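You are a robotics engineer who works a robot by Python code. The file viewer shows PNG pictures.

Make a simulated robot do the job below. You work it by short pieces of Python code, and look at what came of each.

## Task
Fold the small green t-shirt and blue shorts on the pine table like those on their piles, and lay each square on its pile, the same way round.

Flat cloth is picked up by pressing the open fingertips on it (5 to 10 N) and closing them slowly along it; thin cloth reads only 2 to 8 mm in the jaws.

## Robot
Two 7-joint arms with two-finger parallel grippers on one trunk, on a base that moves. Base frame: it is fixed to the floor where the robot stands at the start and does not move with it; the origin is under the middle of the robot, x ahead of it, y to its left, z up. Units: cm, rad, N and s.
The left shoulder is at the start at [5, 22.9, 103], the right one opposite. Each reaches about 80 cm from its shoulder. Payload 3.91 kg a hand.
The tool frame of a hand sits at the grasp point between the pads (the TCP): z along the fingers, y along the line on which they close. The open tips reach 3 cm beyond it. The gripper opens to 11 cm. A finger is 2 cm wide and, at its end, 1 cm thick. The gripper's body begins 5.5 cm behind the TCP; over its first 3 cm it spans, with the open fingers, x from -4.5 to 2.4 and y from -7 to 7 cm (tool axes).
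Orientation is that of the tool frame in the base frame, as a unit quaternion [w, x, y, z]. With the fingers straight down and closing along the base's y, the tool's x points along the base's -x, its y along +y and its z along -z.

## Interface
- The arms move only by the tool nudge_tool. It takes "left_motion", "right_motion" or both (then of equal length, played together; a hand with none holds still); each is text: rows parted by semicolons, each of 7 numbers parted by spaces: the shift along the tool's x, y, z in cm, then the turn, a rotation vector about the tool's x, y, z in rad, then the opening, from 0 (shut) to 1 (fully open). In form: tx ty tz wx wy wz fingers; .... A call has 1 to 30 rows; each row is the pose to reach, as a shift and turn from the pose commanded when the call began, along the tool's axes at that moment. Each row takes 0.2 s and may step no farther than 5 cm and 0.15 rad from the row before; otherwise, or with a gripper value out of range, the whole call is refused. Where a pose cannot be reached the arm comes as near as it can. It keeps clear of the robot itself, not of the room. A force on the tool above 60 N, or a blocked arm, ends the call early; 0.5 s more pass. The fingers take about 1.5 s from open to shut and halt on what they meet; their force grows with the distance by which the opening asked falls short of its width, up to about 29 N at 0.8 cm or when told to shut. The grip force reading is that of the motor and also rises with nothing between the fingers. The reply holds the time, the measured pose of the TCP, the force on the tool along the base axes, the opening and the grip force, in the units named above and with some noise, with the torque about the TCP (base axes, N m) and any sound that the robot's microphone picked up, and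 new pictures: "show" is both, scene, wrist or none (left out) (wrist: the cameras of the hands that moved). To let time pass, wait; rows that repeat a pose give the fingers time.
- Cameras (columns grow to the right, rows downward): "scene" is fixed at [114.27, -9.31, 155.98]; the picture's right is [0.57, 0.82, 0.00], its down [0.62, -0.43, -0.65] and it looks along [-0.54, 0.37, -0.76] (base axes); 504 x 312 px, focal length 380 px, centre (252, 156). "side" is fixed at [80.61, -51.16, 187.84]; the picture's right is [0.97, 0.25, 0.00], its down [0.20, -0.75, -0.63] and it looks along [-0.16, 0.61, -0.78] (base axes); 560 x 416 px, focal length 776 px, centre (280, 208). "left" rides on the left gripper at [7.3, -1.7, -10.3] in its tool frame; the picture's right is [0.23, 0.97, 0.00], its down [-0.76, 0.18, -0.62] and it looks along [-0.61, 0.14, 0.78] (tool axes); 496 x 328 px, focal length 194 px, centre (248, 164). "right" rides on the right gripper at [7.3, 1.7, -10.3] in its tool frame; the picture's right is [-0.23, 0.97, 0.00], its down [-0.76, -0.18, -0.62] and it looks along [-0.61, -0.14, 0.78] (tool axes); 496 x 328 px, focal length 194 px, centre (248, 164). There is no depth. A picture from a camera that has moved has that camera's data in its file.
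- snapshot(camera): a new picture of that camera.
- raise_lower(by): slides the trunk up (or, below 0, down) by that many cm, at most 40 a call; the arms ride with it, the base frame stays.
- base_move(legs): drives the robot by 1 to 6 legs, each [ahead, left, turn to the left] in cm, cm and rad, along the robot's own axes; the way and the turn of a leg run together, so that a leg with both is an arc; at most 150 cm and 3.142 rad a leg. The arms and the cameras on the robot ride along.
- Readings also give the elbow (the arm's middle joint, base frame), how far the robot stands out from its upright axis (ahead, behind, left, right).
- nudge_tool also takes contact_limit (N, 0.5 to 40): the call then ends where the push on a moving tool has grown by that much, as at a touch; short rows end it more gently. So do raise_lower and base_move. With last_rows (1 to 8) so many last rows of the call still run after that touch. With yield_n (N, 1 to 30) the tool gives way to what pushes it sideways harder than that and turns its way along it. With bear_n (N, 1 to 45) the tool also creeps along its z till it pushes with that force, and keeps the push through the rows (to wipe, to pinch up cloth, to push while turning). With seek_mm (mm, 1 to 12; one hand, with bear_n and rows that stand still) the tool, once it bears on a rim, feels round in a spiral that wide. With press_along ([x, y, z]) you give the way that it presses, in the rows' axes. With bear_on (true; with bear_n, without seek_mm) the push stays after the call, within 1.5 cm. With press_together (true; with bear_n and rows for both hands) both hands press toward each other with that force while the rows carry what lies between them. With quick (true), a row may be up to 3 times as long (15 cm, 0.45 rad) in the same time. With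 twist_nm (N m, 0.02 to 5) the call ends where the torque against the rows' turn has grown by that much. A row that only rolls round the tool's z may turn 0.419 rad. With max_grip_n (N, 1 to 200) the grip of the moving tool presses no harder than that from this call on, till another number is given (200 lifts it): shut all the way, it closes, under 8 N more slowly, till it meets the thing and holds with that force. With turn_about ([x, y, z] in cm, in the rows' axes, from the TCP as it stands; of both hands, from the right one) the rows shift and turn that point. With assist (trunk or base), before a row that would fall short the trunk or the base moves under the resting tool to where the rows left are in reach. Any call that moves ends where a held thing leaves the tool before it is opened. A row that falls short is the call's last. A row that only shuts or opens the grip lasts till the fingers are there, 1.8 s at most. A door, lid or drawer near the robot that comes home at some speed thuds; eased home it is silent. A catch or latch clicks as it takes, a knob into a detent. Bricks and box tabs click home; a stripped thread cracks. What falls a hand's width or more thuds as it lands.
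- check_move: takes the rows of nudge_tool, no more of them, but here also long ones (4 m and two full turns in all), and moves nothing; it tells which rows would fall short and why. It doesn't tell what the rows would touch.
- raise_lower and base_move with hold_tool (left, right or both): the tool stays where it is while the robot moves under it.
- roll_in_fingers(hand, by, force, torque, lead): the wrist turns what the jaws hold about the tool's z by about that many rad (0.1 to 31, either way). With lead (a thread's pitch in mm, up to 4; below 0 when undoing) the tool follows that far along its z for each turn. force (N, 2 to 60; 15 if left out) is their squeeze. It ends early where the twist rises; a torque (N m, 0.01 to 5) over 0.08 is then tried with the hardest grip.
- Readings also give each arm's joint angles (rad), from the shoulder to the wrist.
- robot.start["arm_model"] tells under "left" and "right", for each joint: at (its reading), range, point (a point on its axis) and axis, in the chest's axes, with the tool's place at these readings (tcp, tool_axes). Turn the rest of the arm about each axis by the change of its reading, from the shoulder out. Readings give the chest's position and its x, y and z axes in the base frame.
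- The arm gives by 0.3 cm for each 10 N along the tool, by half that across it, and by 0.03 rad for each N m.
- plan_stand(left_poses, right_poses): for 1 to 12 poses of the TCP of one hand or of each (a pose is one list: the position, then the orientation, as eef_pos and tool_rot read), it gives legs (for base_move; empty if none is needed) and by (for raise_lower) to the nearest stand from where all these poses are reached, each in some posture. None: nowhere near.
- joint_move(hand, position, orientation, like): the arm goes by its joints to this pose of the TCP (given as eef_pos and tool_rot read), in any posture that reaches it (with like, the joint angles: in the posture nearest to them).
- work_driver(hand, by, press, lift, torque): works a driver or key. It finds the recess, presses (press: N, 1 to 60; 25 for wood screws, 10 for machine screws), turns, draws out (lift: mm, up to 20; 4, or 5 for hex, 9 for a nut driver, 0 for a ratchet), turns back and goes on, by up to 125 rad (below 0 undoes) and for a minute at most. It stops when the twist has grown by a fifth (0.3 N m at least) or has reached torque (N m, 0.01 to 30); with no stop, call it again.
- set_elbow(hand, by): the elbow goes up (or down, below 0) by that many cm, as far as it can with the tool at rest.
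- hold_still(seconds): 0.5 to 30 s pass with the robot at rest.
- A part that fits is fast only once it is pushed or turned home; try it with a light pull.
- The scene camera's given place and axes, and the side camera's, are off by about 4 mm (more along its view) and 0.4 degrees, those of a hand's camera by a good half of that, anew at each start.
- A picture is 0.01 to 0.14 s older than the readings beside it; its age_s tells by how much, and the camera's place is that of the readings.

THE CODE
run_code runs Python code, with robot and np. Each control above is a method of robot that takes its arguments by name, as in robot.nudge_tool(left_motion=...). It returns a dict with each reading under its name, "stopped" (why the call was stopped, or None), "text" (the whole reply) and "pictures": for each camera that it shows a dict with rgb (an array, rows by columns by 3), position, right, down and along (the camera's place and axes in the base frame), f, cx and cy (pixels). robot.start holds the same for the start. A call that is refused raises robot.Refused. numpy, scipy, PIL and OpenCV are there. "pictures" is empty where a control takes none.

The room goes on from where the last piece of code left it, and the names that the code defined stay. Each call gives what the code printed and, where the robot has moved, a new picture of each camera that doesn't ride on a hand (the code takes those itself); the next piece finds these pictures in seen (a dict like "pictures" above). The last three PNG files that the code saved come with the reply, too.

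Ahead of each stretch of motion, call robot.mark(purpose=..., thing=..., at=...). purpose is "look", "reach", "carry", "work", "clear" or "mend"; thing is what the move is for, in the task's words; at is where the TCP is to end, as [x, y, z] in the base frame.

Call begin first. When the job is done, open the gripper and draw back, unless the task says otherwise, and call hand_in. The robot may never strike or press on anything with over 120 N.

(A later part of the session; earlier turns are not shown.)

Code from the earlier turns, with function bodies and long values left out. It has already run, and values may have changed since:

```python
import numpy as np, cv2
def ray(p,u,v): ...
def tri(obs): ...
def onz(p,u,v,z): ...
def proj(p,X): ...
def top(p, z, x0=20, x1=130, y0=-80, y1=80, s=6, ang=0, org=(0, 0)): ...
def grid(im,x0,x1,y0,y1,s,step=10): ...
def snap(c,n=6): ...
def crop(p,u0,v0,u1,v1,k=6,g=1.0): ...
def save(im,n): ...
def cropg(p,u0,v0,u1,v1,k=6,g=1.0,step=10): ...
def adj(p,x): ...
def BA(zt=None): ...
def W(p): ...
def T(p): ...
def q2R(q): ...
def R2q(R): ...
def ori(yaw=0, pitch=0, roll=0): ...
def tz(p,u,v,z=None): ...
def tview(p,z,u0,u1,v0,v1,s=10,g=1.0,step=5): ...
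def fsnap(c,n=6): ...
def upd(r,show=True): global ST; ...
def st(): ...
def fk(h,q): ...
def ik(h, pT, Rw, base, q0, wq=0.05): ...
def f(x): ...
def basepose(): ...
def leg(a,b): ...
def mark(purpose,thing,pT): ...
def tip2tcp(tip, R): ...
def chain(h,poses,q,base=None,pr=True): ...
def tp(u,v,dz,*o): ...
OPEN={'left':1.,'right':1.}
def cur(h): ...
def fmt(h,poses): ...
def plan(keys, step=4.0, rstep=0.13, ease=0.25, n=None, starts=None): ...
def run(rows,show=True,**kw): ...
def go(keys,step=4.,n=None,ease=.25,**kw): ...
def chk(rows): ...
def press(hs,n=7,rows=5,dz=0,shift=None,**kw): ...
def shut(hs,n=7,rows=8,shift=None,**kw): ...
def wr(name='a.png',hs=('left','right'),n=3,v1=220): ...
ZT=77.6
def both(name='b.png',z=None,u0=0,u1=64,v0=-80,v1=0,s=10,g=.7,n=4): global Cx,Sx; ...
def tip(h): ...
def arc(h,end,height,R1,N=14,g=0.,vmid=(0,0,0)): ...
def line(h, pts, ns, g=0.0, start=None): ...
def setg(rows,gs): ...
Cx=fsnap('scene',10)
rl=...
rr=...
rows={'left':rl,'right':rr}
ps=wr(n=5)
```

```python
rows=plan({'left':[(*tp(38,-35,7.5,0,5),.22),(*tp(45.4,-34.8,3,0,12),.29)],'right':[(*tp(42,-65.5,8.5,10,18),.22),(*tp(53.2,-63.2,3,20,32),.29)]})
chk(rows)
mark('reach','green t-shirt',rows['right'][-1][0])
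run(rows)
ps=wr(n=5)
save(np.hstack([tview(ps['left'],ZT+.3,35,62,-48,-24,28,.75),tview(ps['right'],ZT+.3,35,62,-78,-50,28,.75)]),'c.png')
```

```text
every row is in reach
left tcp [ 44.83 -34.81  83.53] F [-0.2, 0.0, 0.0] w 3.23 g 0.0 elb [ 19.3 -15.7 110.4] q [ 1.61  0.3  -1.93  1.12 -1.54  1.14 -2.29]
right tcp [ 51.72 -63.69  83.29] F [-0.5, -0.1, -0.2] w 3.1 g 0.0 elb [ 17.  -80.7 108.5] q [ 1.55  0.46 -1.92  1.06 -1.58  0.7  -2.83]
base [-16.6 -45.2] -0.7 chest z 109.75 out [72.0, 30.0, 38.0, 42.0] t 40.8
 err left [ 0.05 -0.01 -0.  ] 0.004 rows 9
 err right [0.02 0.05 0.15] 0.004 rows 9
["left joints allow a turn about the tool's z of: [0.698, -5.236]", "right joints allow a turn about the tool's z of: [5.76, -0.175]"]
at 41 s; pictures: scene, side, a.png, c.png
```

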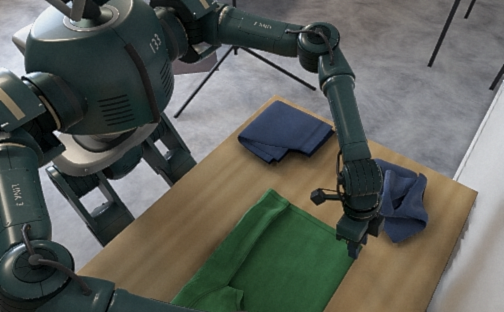

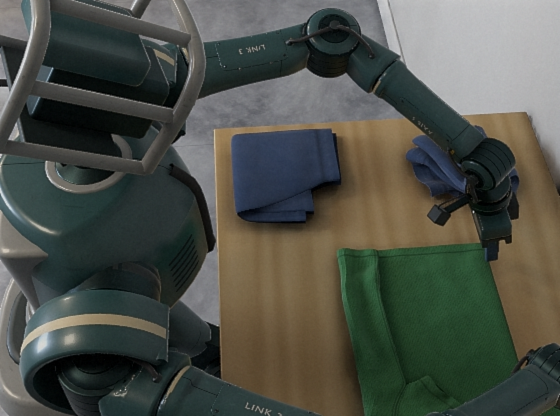

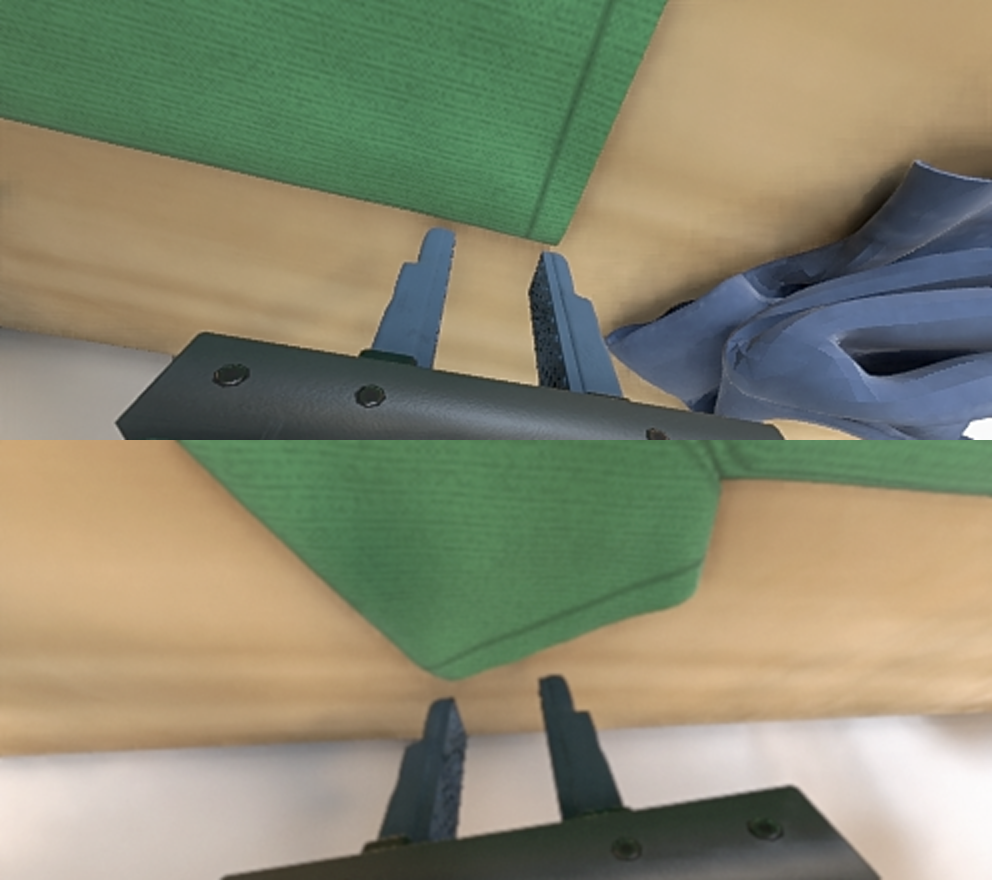

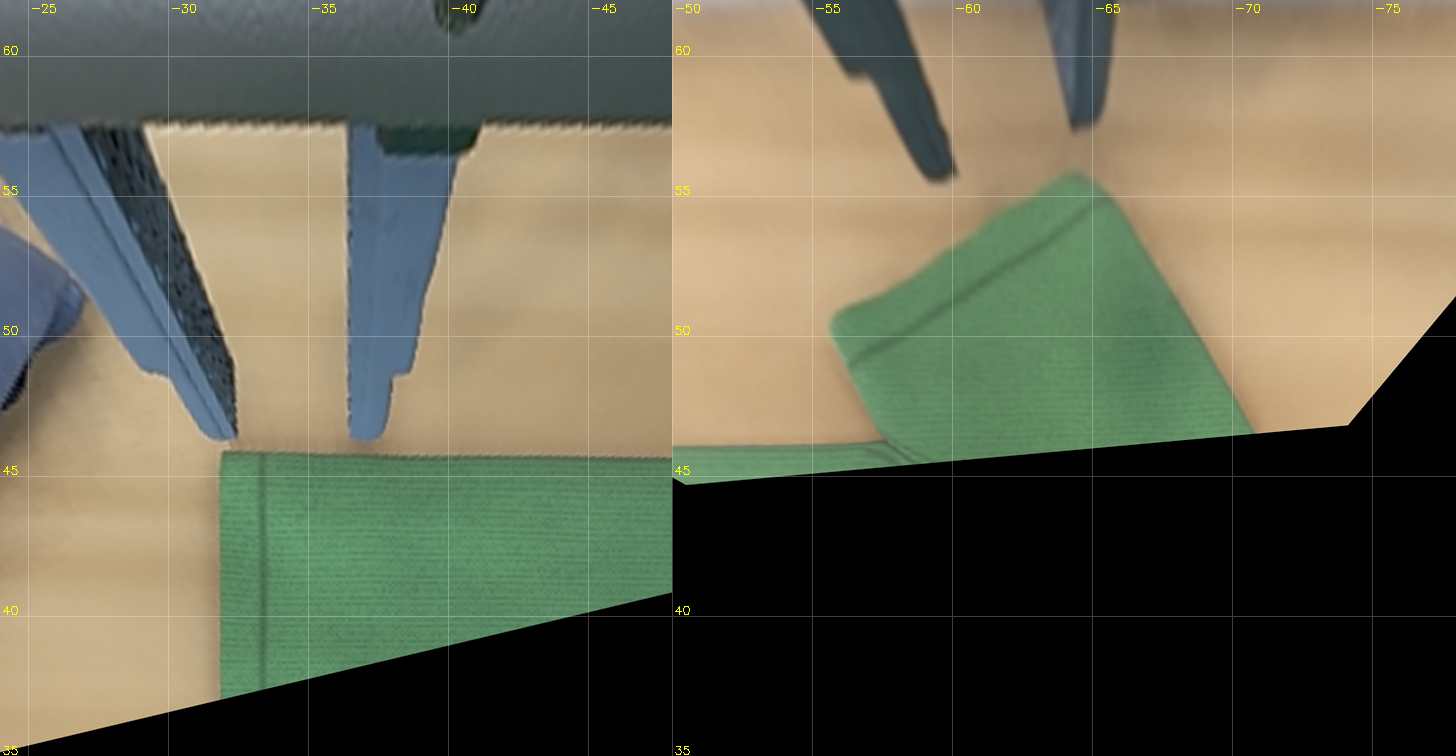

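```python
def pinch(hs,n=7,wait=4,rows=7,shift=None,**kw):
    R={}
    for h in hs:
        p,Rr=cur(h);d=np.array((shift or {}).get(h,(0,0,0)),float)
        R[h]=[(p,Rr,OPEN[h])]*wait+[(p+d*(i+1)/rows,Rr,OPEN[h]*(1-(i+1)/rows)) for i in range(rows)]
    return run(R,bear_n=n,**kw)
rows={'left':line('left',[((45.2,-34.7,ZT+.85),ori(0,12))],[3],g=.29),'right':line('right',[((54.1,-62.15,ZT+1.25),ori(20,32))],[3],g=.29)}
mark('reach','green t-shirt',rows['right'][-1][0])
run(rows)
mark('work','green t-shirt',rows['right'][-1][0]-[0,0,.4])
r=pinch(['left','right'],7,5,7,{'left':(0,-.8,0)},press_along=[.375,0,.927])
ps=wr(n=3);both(v0=-80,v1=-25,s=14,z=77.8)
```

```text
left tcp [ 44.55 -34.72  81.42] F [0.0, -0.1, 0.1] w 3.23 g 0.1 elb [ 19.3 -15.5 109.3] q [ 1.58  0.3  -1.95  1.13 -1.57  1.09 -2.27]
right tcp [ 52.52 -62.77  81.33] F [-0.4, 0.0, -0.2] w 3.1 g 0.1 elb [ 17.6 -79.  107.1] q [ 1.5   0.4  -1.92  0.96 -1.56  0.69 -2.87]
base [-16.6 -45.2] -0.7 chest z 109.76 out [72.0, 30.0, 38.0, 40.0] t 41.9
 err left [-0.03 -0.02  0.04] 0.01 rows 3
 err right [-0.09 -0.08 -0.06] 0.002 rows 3
["left joints allow a turn about the tool's z of: [0.698, -5.236]", "right joints allow a turn about the tool's z of: [6.109, 0.0]"]
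left tcp [ 44.44 -35.36  80.97] F [-1.2, 1.9, 7.7] w 0.46 g 6.9 elb [ 19.4 -16.1 109. ] q [ 1.57  0.28 -1.95  1.11 -1.58  1.09 -2.25]
right tcp [ 52.84 -62.73  80.86] F [-0.3, -1.4, 7.1] w 0.17 g 28.9 elb [ 17.7 -78.4 106.5] q [ 1.48  0.38 -1.9   0.92 -1.55  0.68 -2.89]
base [-16.6 -45.2] -0.7 chest z 109.74 out [72.0, 30.0, 37.0, 40.0] t 44.7
 err left [-0.11  0.16 -0.45] 0.004 rows 12
 err right [ 0.32  0.04 -0.47] 0.007 rows 12
["left joints allow a turn about the tool's z of: [0.698, -5.236]", "right joints allow a turn about the tool's z of: [5.934, 0.0]"]
at 45 s; pictures: scene, side, a.png, b.png
```

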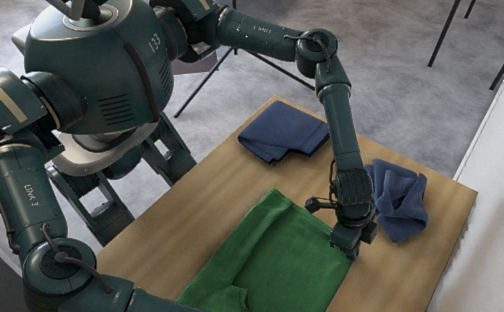

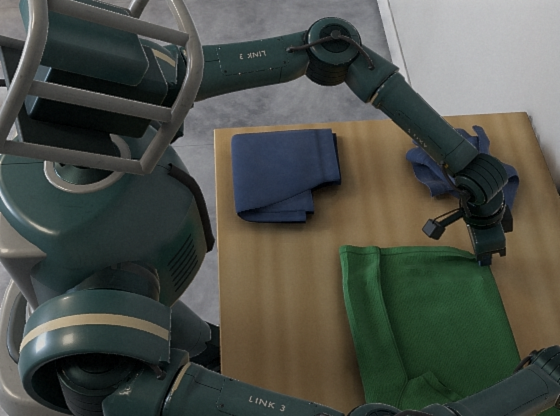

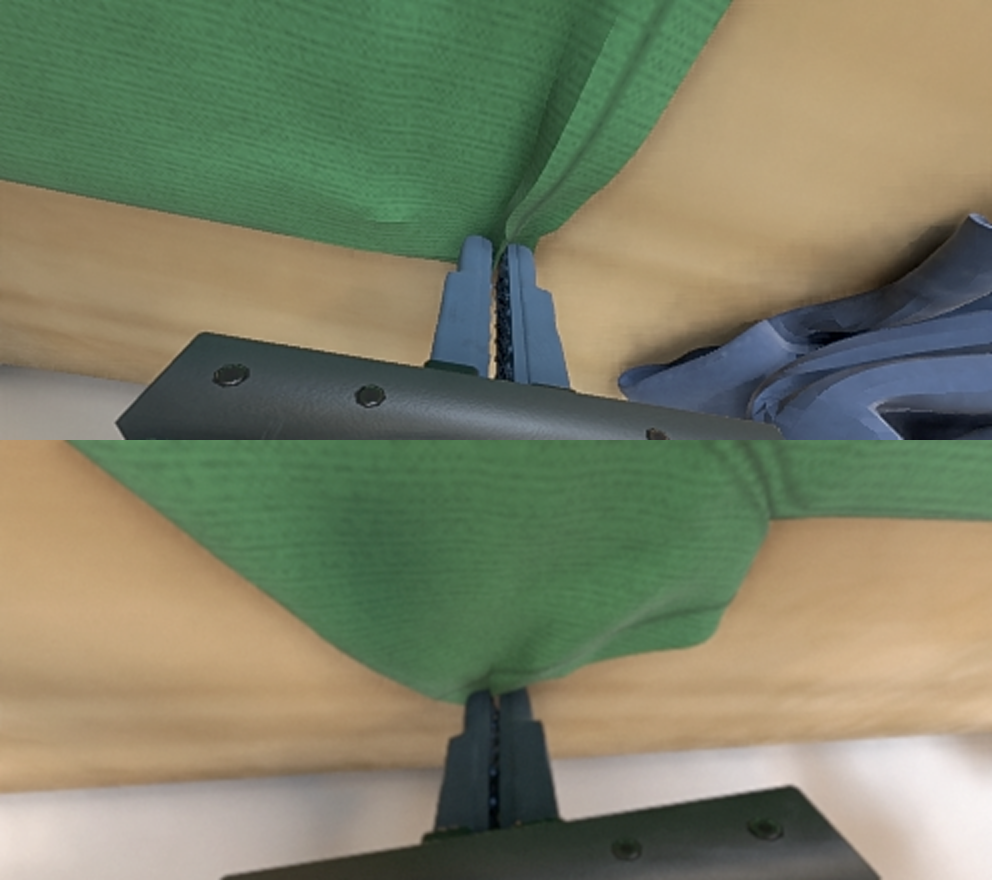

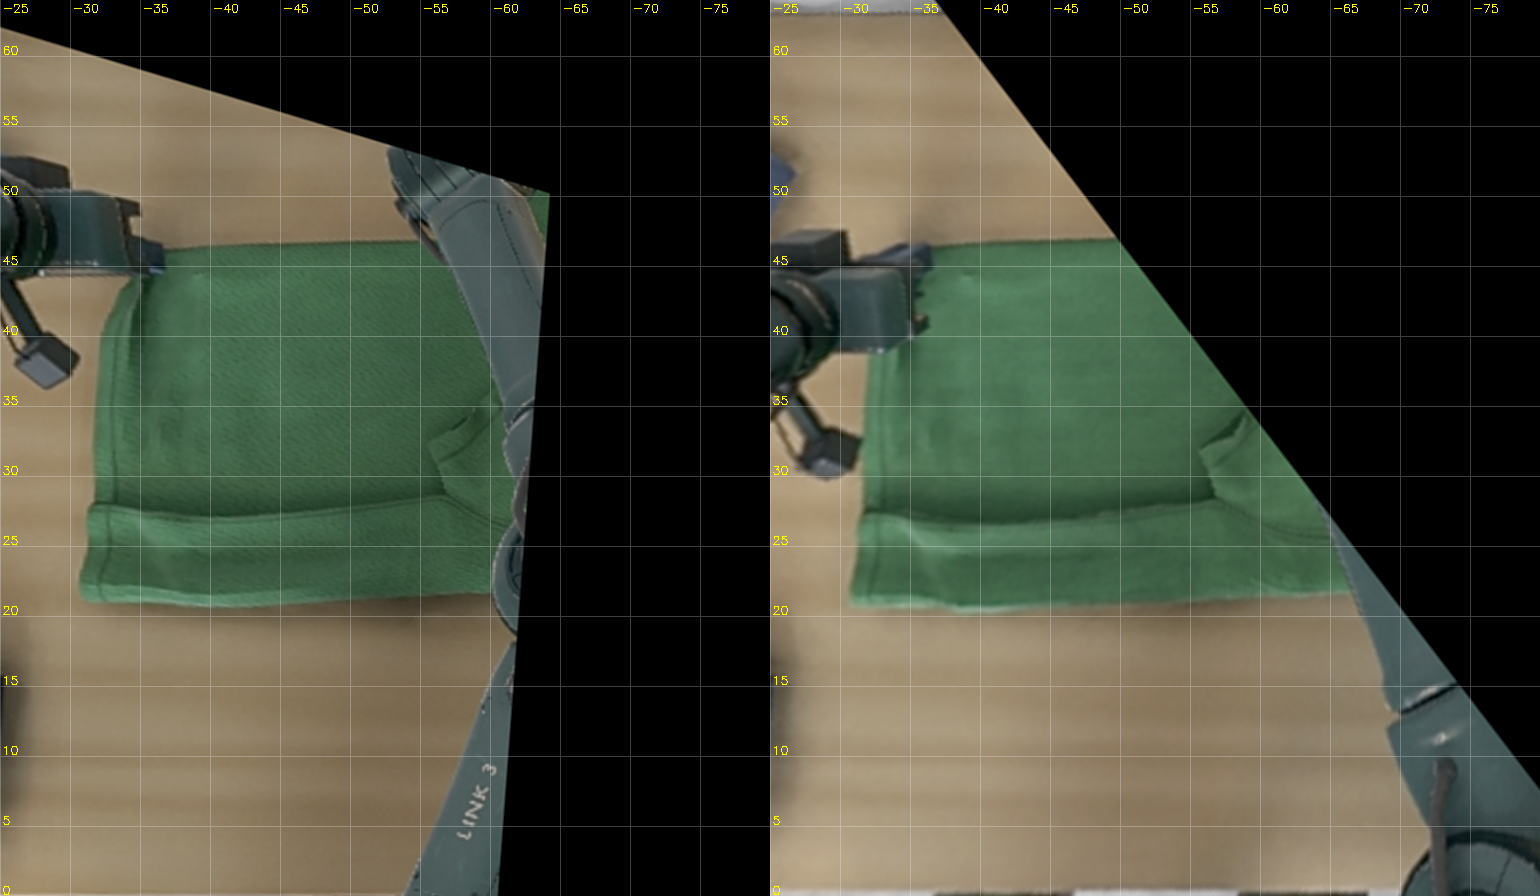

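```python
rows={'left':line('left',[((40.8,-35.2,ZT+4.9),ori(0,32))],[7]),'right':line('right',[((42.5,-63.8,ZT+11.7),ori(5,42))],[7])}
mark('work','green t-shirt',rows['right'][-1][0])
run(rows)
ps=wr(n=2)
```

```text
left tcp [ 39.24 -35.3   84.63] F [0.2, -0.2, -0.4] w 0.46 g 6.6 elb [ 17.5 -10.7 113.7] q [ 1.73  0.46 -2.08  1.7  -2.09  1.   -1.63]
right tcp [ 40.54 -63.97  91.1 ] F [-0.4, 0.1, -0.5] w 0.17 g 28.9 elb [ 11.6 -88.7 114.5] q [ 1.8   0.76 -2.01  1.86 -2.24  0.92 -1.84]
base [-16.6 -45.2] -0.7 chest z 110.06 out [60.0, 30.0, 42.0, 50.0] t 46.7
 err left [ 0.03 -0.1  -0.41] 0.007 rows 7
 err right [ 0.04  0.   -0.43] 0.008 rows 7
["left joints allow a turn about the tool's z of: [1.571, -5.411]", "right joints allow a turn about the tool's z of: [5.76, -1.396]"]
at 47 s; pictures: scene, side, a.png
```

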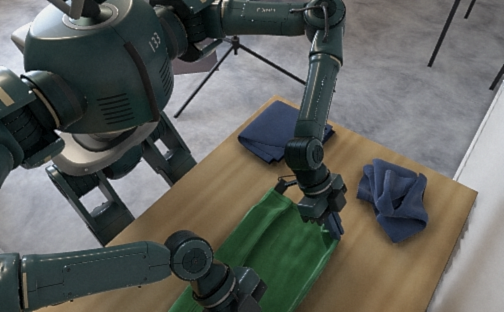

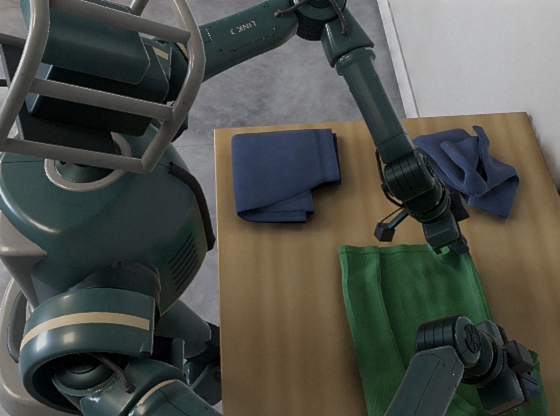

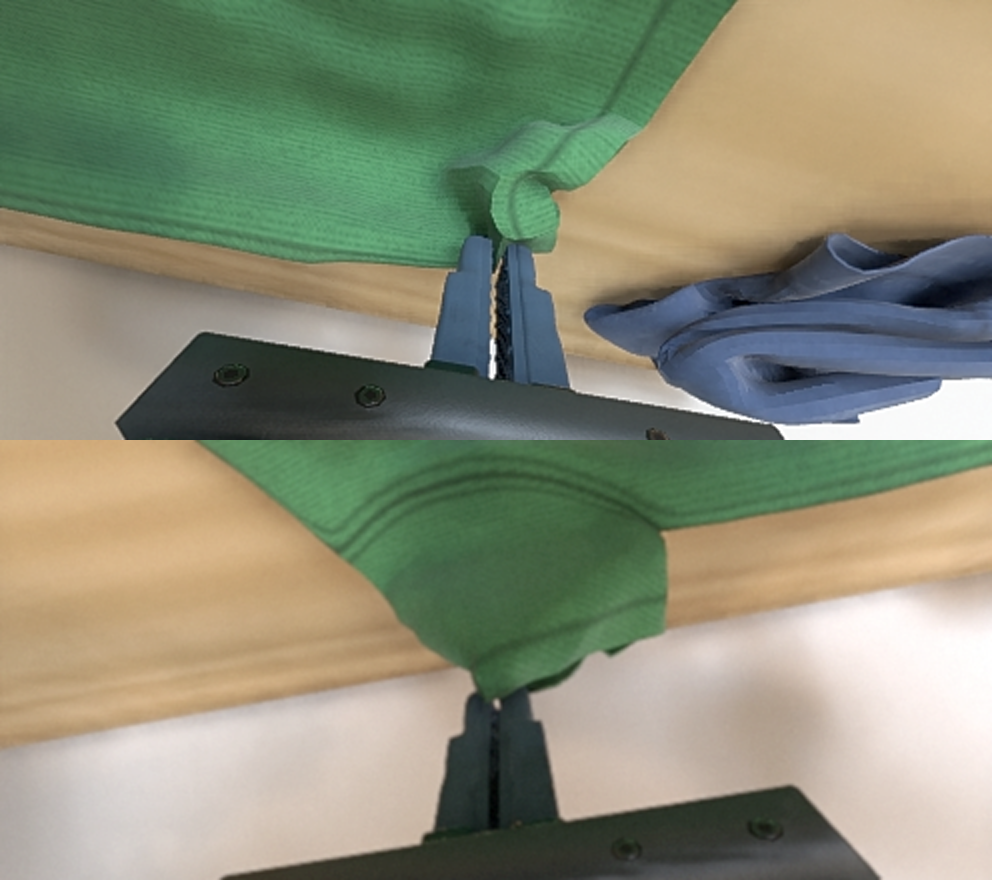

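```python
rows={'left':line('left',[((37.6,-35.0,ZT+2.5),ori(0,50))],[8]),'right':line('right',[((31,-64.3,ZT+2.9),ori(-10,48))],[8])}
chk(rows)
mark('work','green t-shirt',rows['right'][-1][0])
run(rows)
ps=wr(n=4);both(v0=-80,v1=-25,s=14,z=78.2)
save(np.hstack([tview(ps['left'],ZT+.7,22,52,-58,-26,24,.75),tview(ps['right'],ZT+.7,22,52,-82,-48,24,.75)]),'c.png')
```

```text
every row is in reach
left tcp [ 35.3  -35.04  82.02] F [0.0, -0.2, 0.1] w 0.43 g 6.7 elb [ 17.3  -9.6 109.9] q [ 1.6   0.49 -2.16  1.95 -2.74  1.2  -1.17]
right tcp [ 28.69 -63.84  82.52] F [-0.3, 0.3, -0.4] w 0.17 g 28.9 elb [ 12.1 -88.4 108.1] q [ 1.53  0.75 -2.1   2.21 -2.79  1.4  -1.17]
base [-16.6 -45.2] -0.7 chest z 110.1 out [54.0, 30.0, 43.0, 50.0] t 49.1
 err left [-0.01 -0.04 -0.01] 0.004 rows 8
 err right [-0.11  0.07  0.01] 0.002 rows 8
["left joints allow a turn about the tool's z of: [2.269, -4.538]", "right joints allow a turn about the tool's z of: [4.363, -2.269]"]
at 49 s; pictures: scene, side, a.png, b.png, c.png
```

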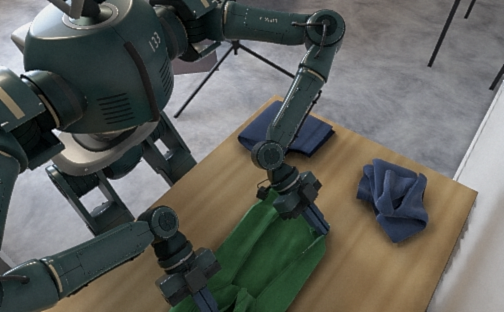

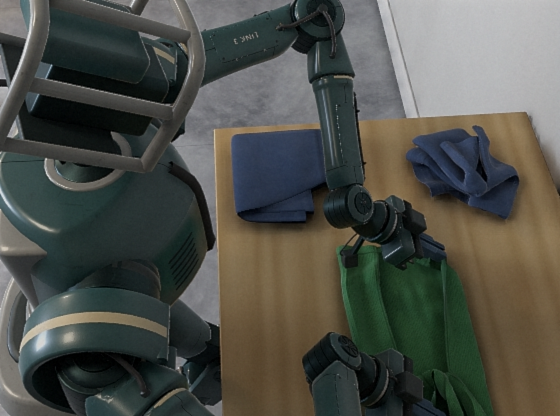

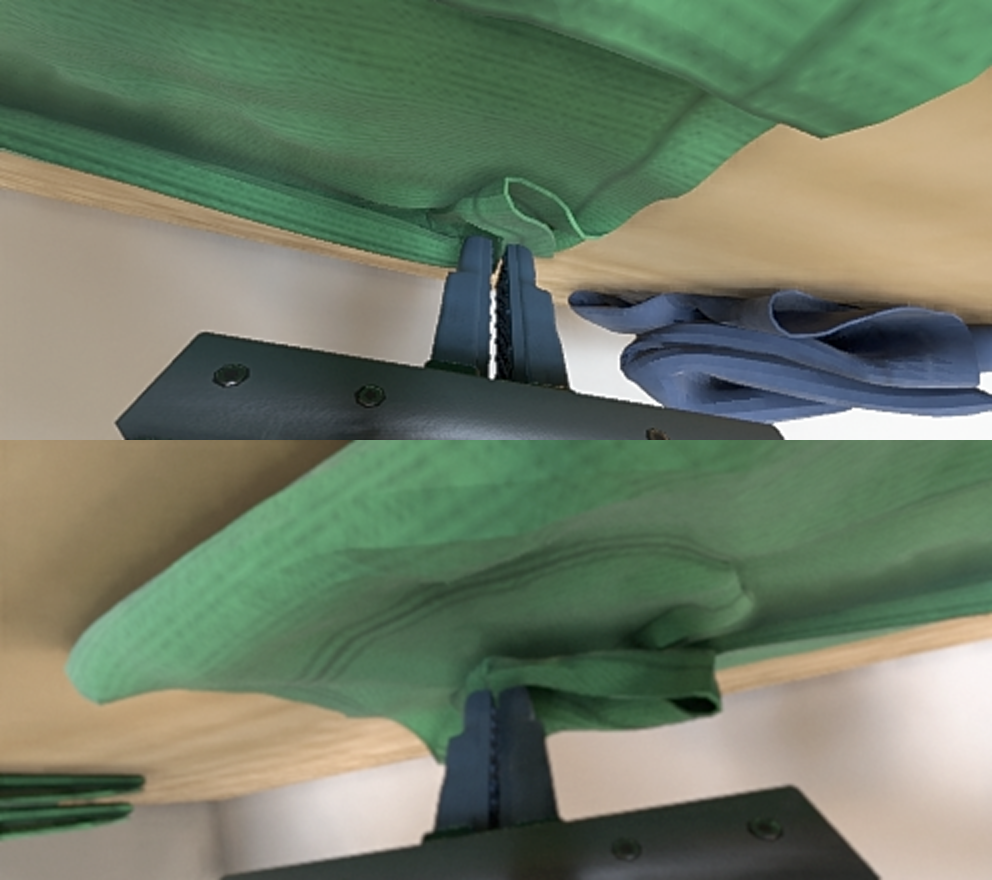

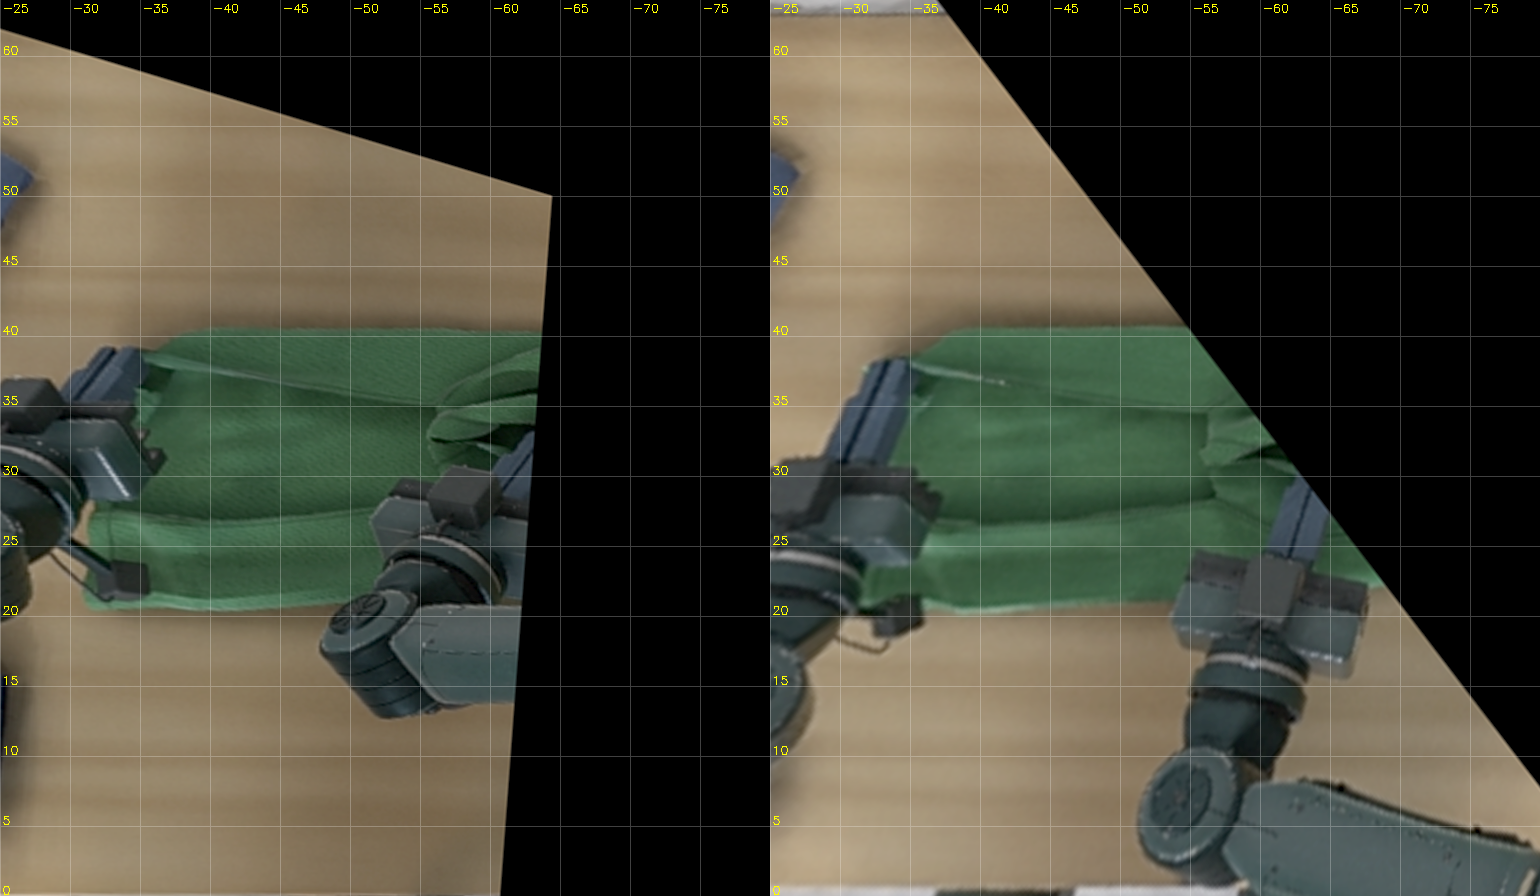

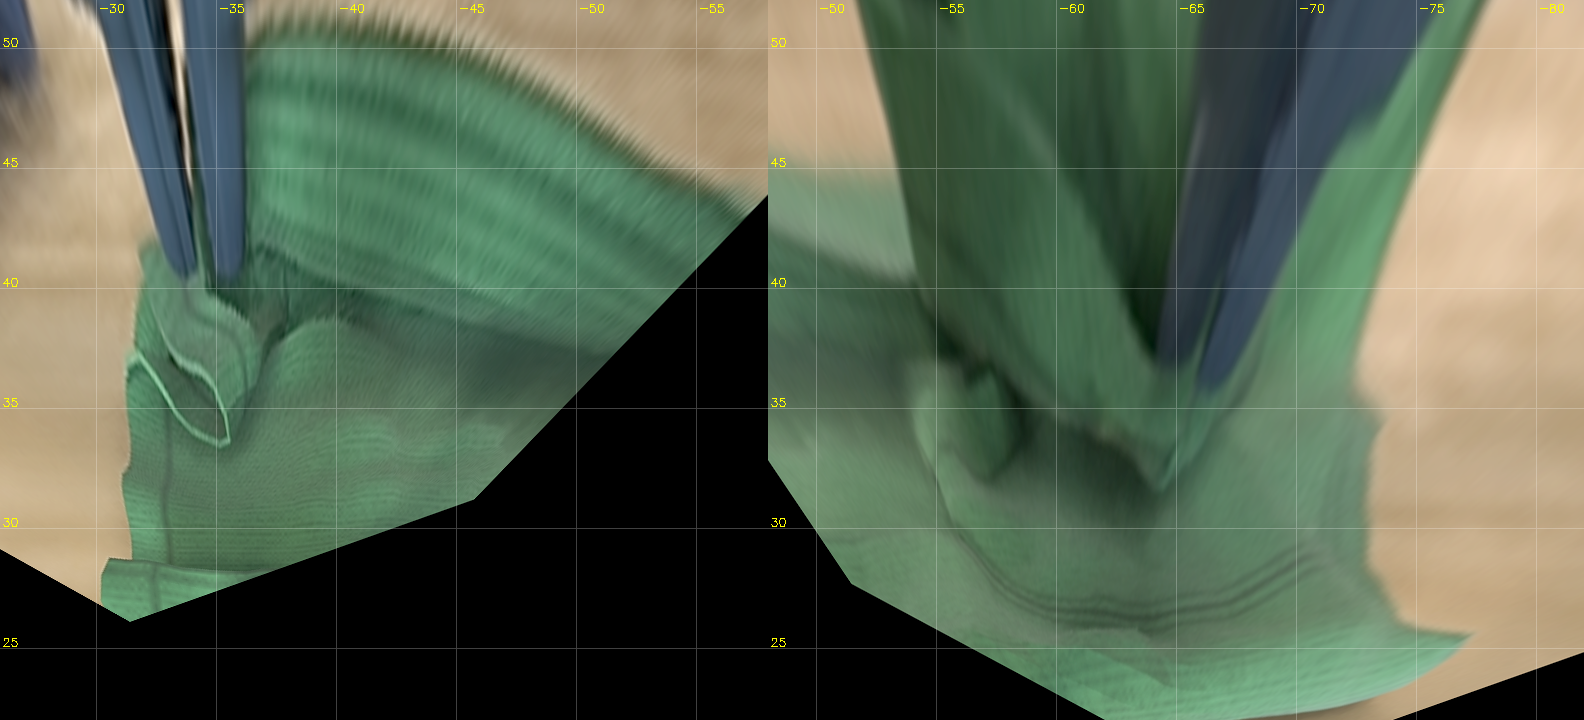

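```python
rl=line('left',[((36.0,-34.6,ZT+2.0),ori(0,46)),((35.5,-34.2,ZT+2.0),ori(0,44)),((35,-34.5,ZT+8),ori(0,5))],[4,3,6])
rr=line('right',[((27.3,-64.3,ZT+2.4),ori(-12,44)),((26.3,-64.3,ZT+2.4),ori(-12,40)),((28,-65,ZT+10),ori(0,3))],[4,3,6])
gs=[0]*4+[.1,.2,.28]+[.28]*6
rows={'left':setg(rl,gs),'right':setg(rr,gs)};chk(rows)
mark('work','green t-shirt',rows['right'][-1][0])
run(rows)
ps=wr(n=5);both(v0=-80,v1=-25,s=14,z=78.2)
save(np.hstack([tview(ps['left'],ZT+1,18,48,-58,-26,24,.75),tview(ps['right'],ZT+1,18,48,-82,-48,24,.75)]),'c.png')
```

```text
every row is in reach
left tcp [ 34.76 -34.48  88.63] F [-0.1, 0.2, -0.1] w 3.1 g 0.1 elb [ 17.1 -10.5 115.8] q [ 1.8   0.47 -1.97  1.58 -1.43  1.24 -2.07]
right tcp [ 27.88 -64.97  90.58] F [-0.1, 0.3, -0.5] w 3.07 g 0.1 elb [ 10.6 -89.6 114.6] q [ 1.8   0.81 -1.87  1.91 -1.51  1.37 -2.07]
base [-16.6 -45.2] -0.7 chest z 110.0 out [55.0, 30.0, 43.0, 51.0] t 52.4
 err left [0.02 0.02 0.04] 0.004 rows 13
 err right [ 0.04  0.03 -0.02] 0.009 rows 13
["left joints allow a turn about the tool's z of: [0.873, -5.236]", "right joints allow a turn about the tool's z of: [5.061, -0.873]"]
at 52 s; pictures: scene, side, a.png, b.png, c.png
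```

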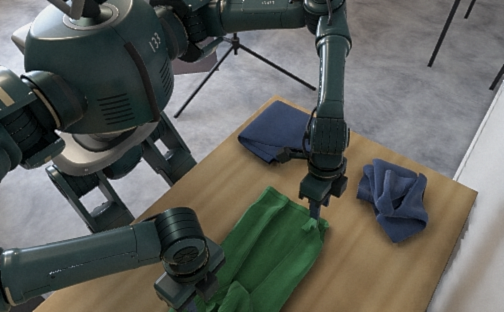

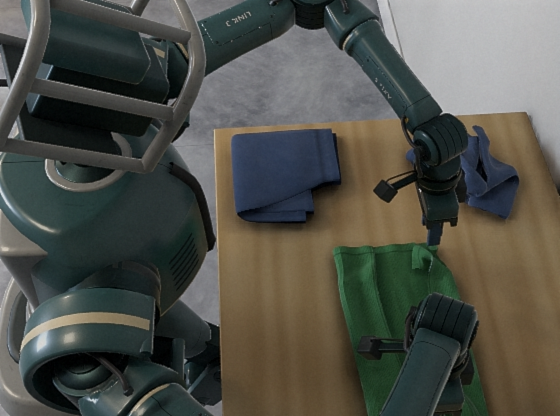

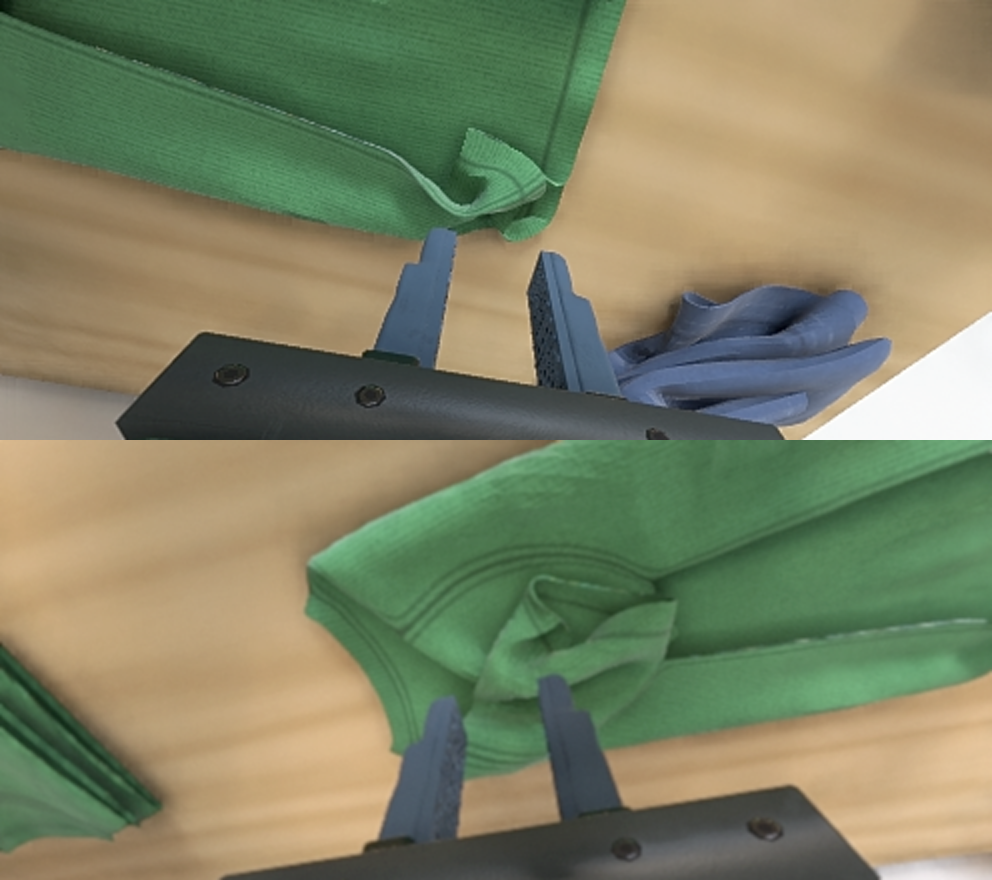

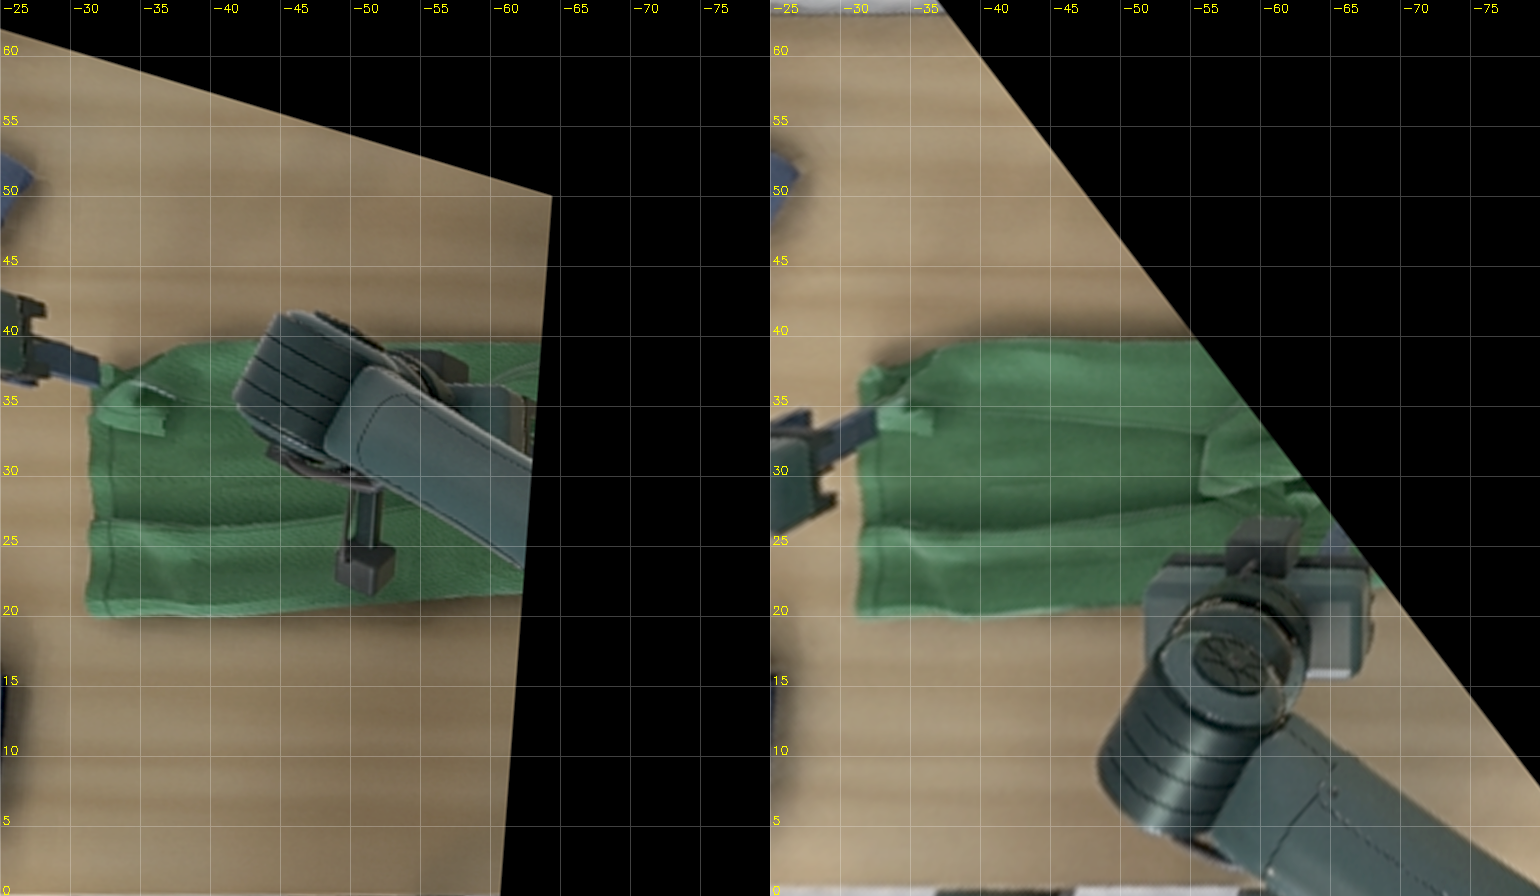

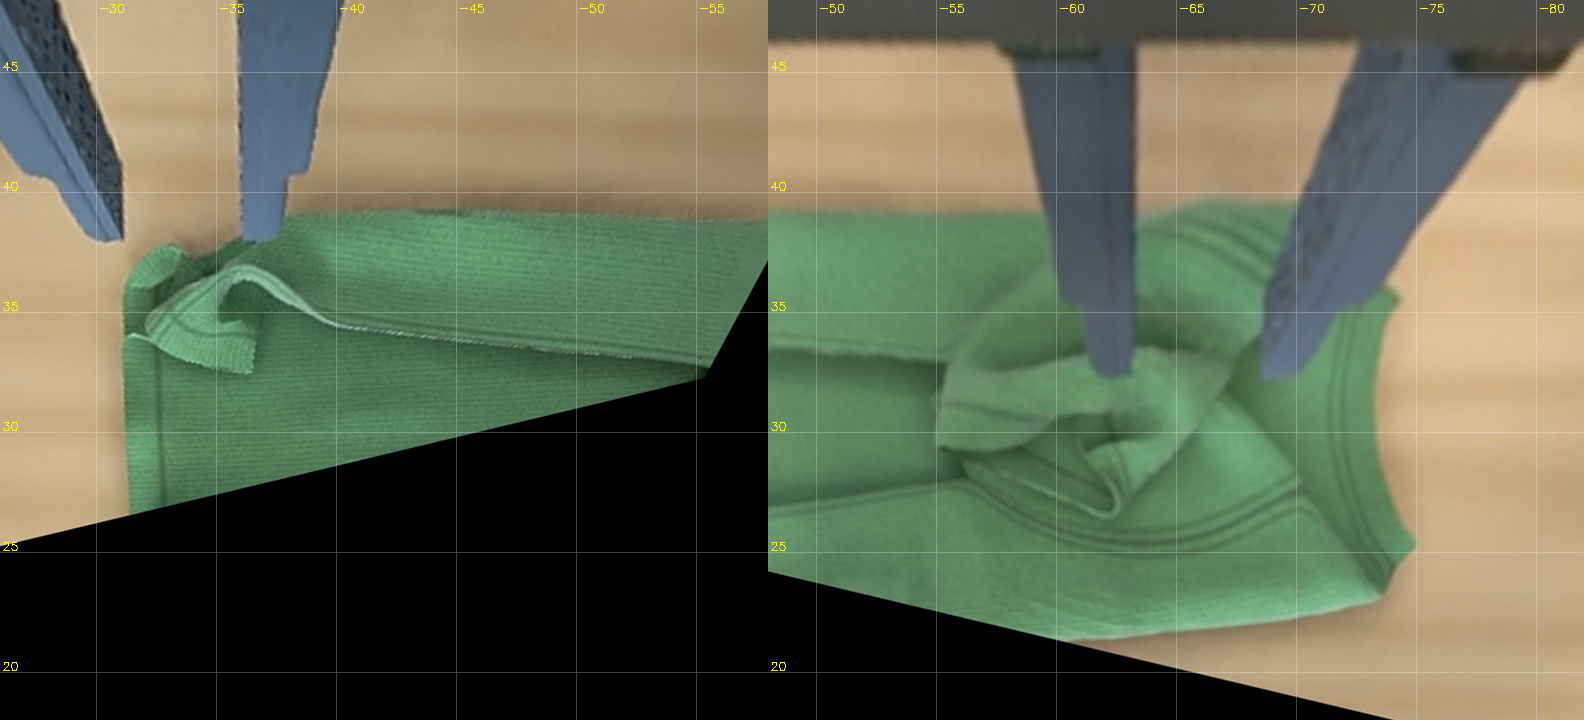

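```python
ps={h:snap(h,12) for h in('left','right')};Cx=fsnap('scene',10);Sx=fsnap('side',10)
save(np.hstack([crop(ps['left'],180,45,295,135,8,.7),crop(ps['right'],225,55,350,175,6,.7)]),'a.png')
save(np.hstack([crop(Sx,395,232,460,292,11,.6),crop(Cx,285,200,345,260,11,.6)]),'b.png')
```

```text
at 52 s; pictures: a.png, b.png
```

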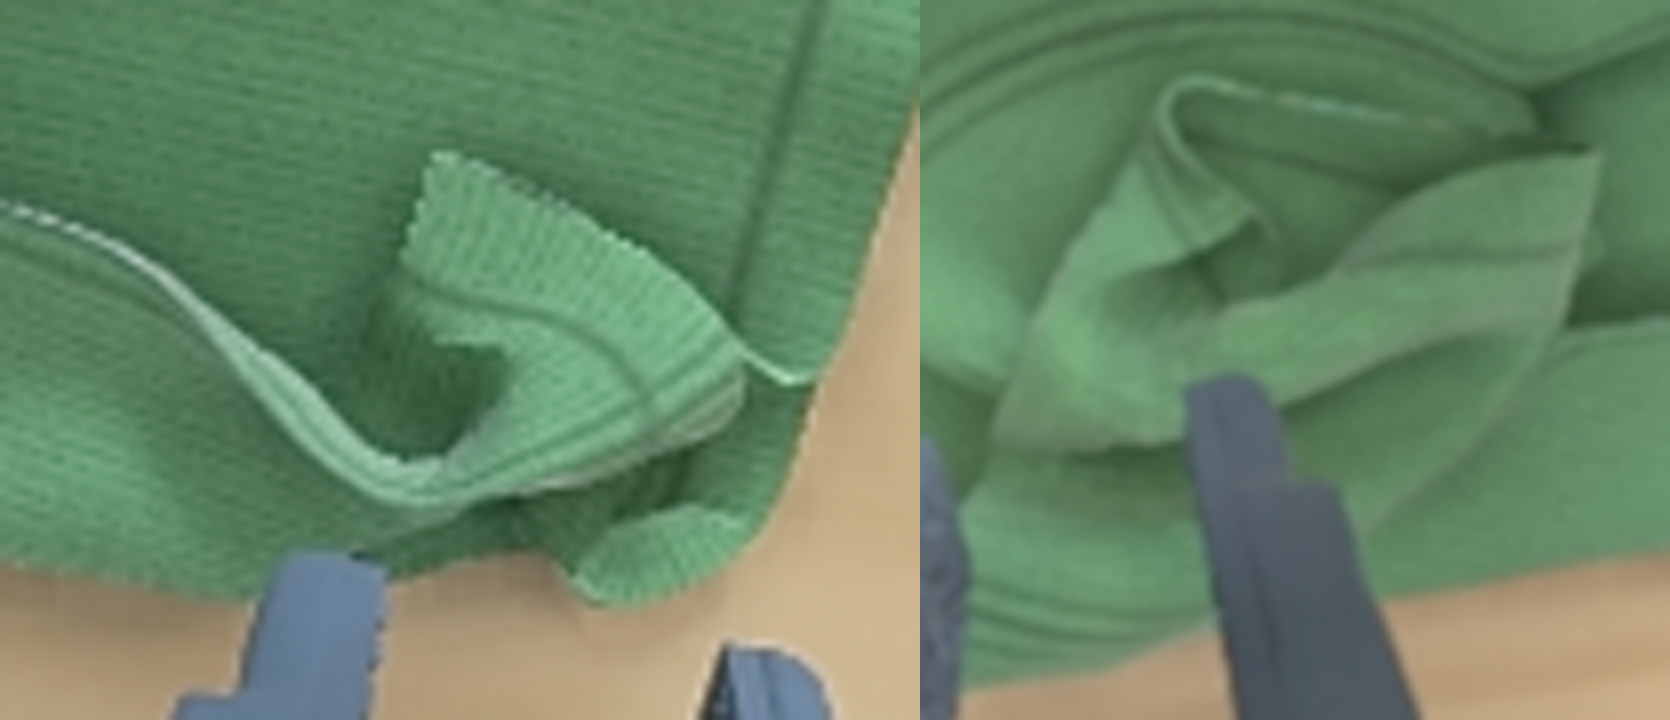

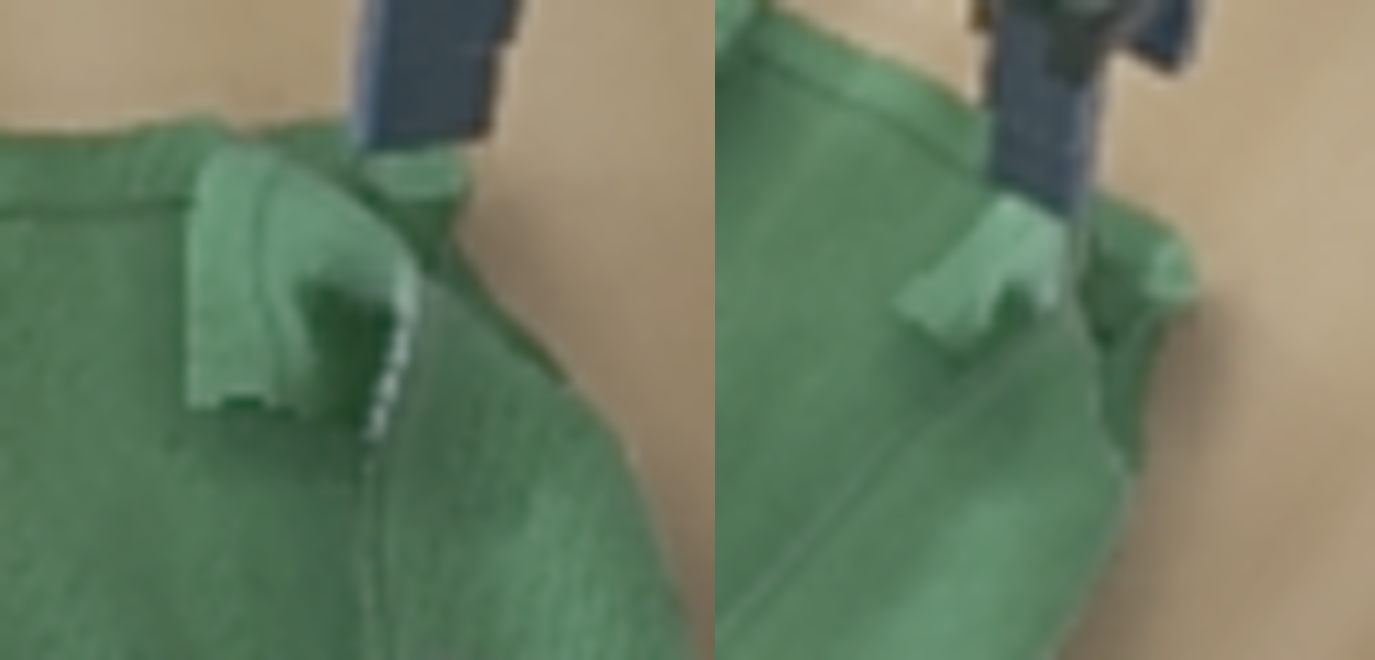

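```python
rl=line('left',[((37.6,-40.3,ZT+3),ori(-30,0)),((36.8,-39,ZT+1.0),ori(-30,0)),((33.8,-34.5,ZT+.8),ori(-30,0)),((29.8,-30.3,ZT+.8),ori(-30,0)),((31,-31,ZT+7),ori(-5,0))],[5,2,5,5,4],g=.15)
rr=line('right',[((37,-64.5,ZT+4),ori(-20,0)),((35.8,-63.6,ZT+1.7),ori(-20,0)),((30,-61.3,ZT+1.6),ori(-20,0)),((24,-59,ZT+1.6),ori(-20,0)),((25,-62,ZT+9),ori(0,0))],[5,2,5,5,4],g=.25)
rows={'left':rl,'right':rr};chk(rows)
mark('work','green t-shirt',rows['right'][-1][0])
run(rows)
ps=wr(n=5);both(v0=-80,v1=-25,s=14,z=78.2)
save(np.hstack([tview(ps['left'],ZT+1,18,48,-58,-26,24,.75),tview(ps['right'],ZT+1,18,48,-82,-48,24,.75)]),'c.png')
```

```text
every row is in reach
left tcp [ 31.   -30.97  87.59] F [-0.1, 0.0, -0.1] w 1.62 g 0.0 elb [ 15.3  -6.9 115.3] q [ 1.8   0.6  -1.99  1.71 -1.41  1.27 -2.17]
right tcp [ 24.96 -62.1   89.63] F [0.1, 0.3, -0.2] w 2.77 g 0.0 elb [ 11.7 -88.5 114.7] q [ 1.8   0.76 -1.88  1.98 -1.49  1.35 -1.97]
base [-16.6 -45.2] -0.7 chest z 109.96 out [52.0, 30.0, 46.0, 49.0] t 57.1
 err left [-0.    0.03 -0.01] 0.006 rows 21
 err right [-0.04 -0.1   0.03] 0.008 rows 21
["left joints allow a turn about the tool's z of: [0.698, -5.236]", "right joints allow a turn about the tool's z of: [5.061, -1.047]"]
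at 57 s; pictures: scene, side, a.png, b.png, c.png
```

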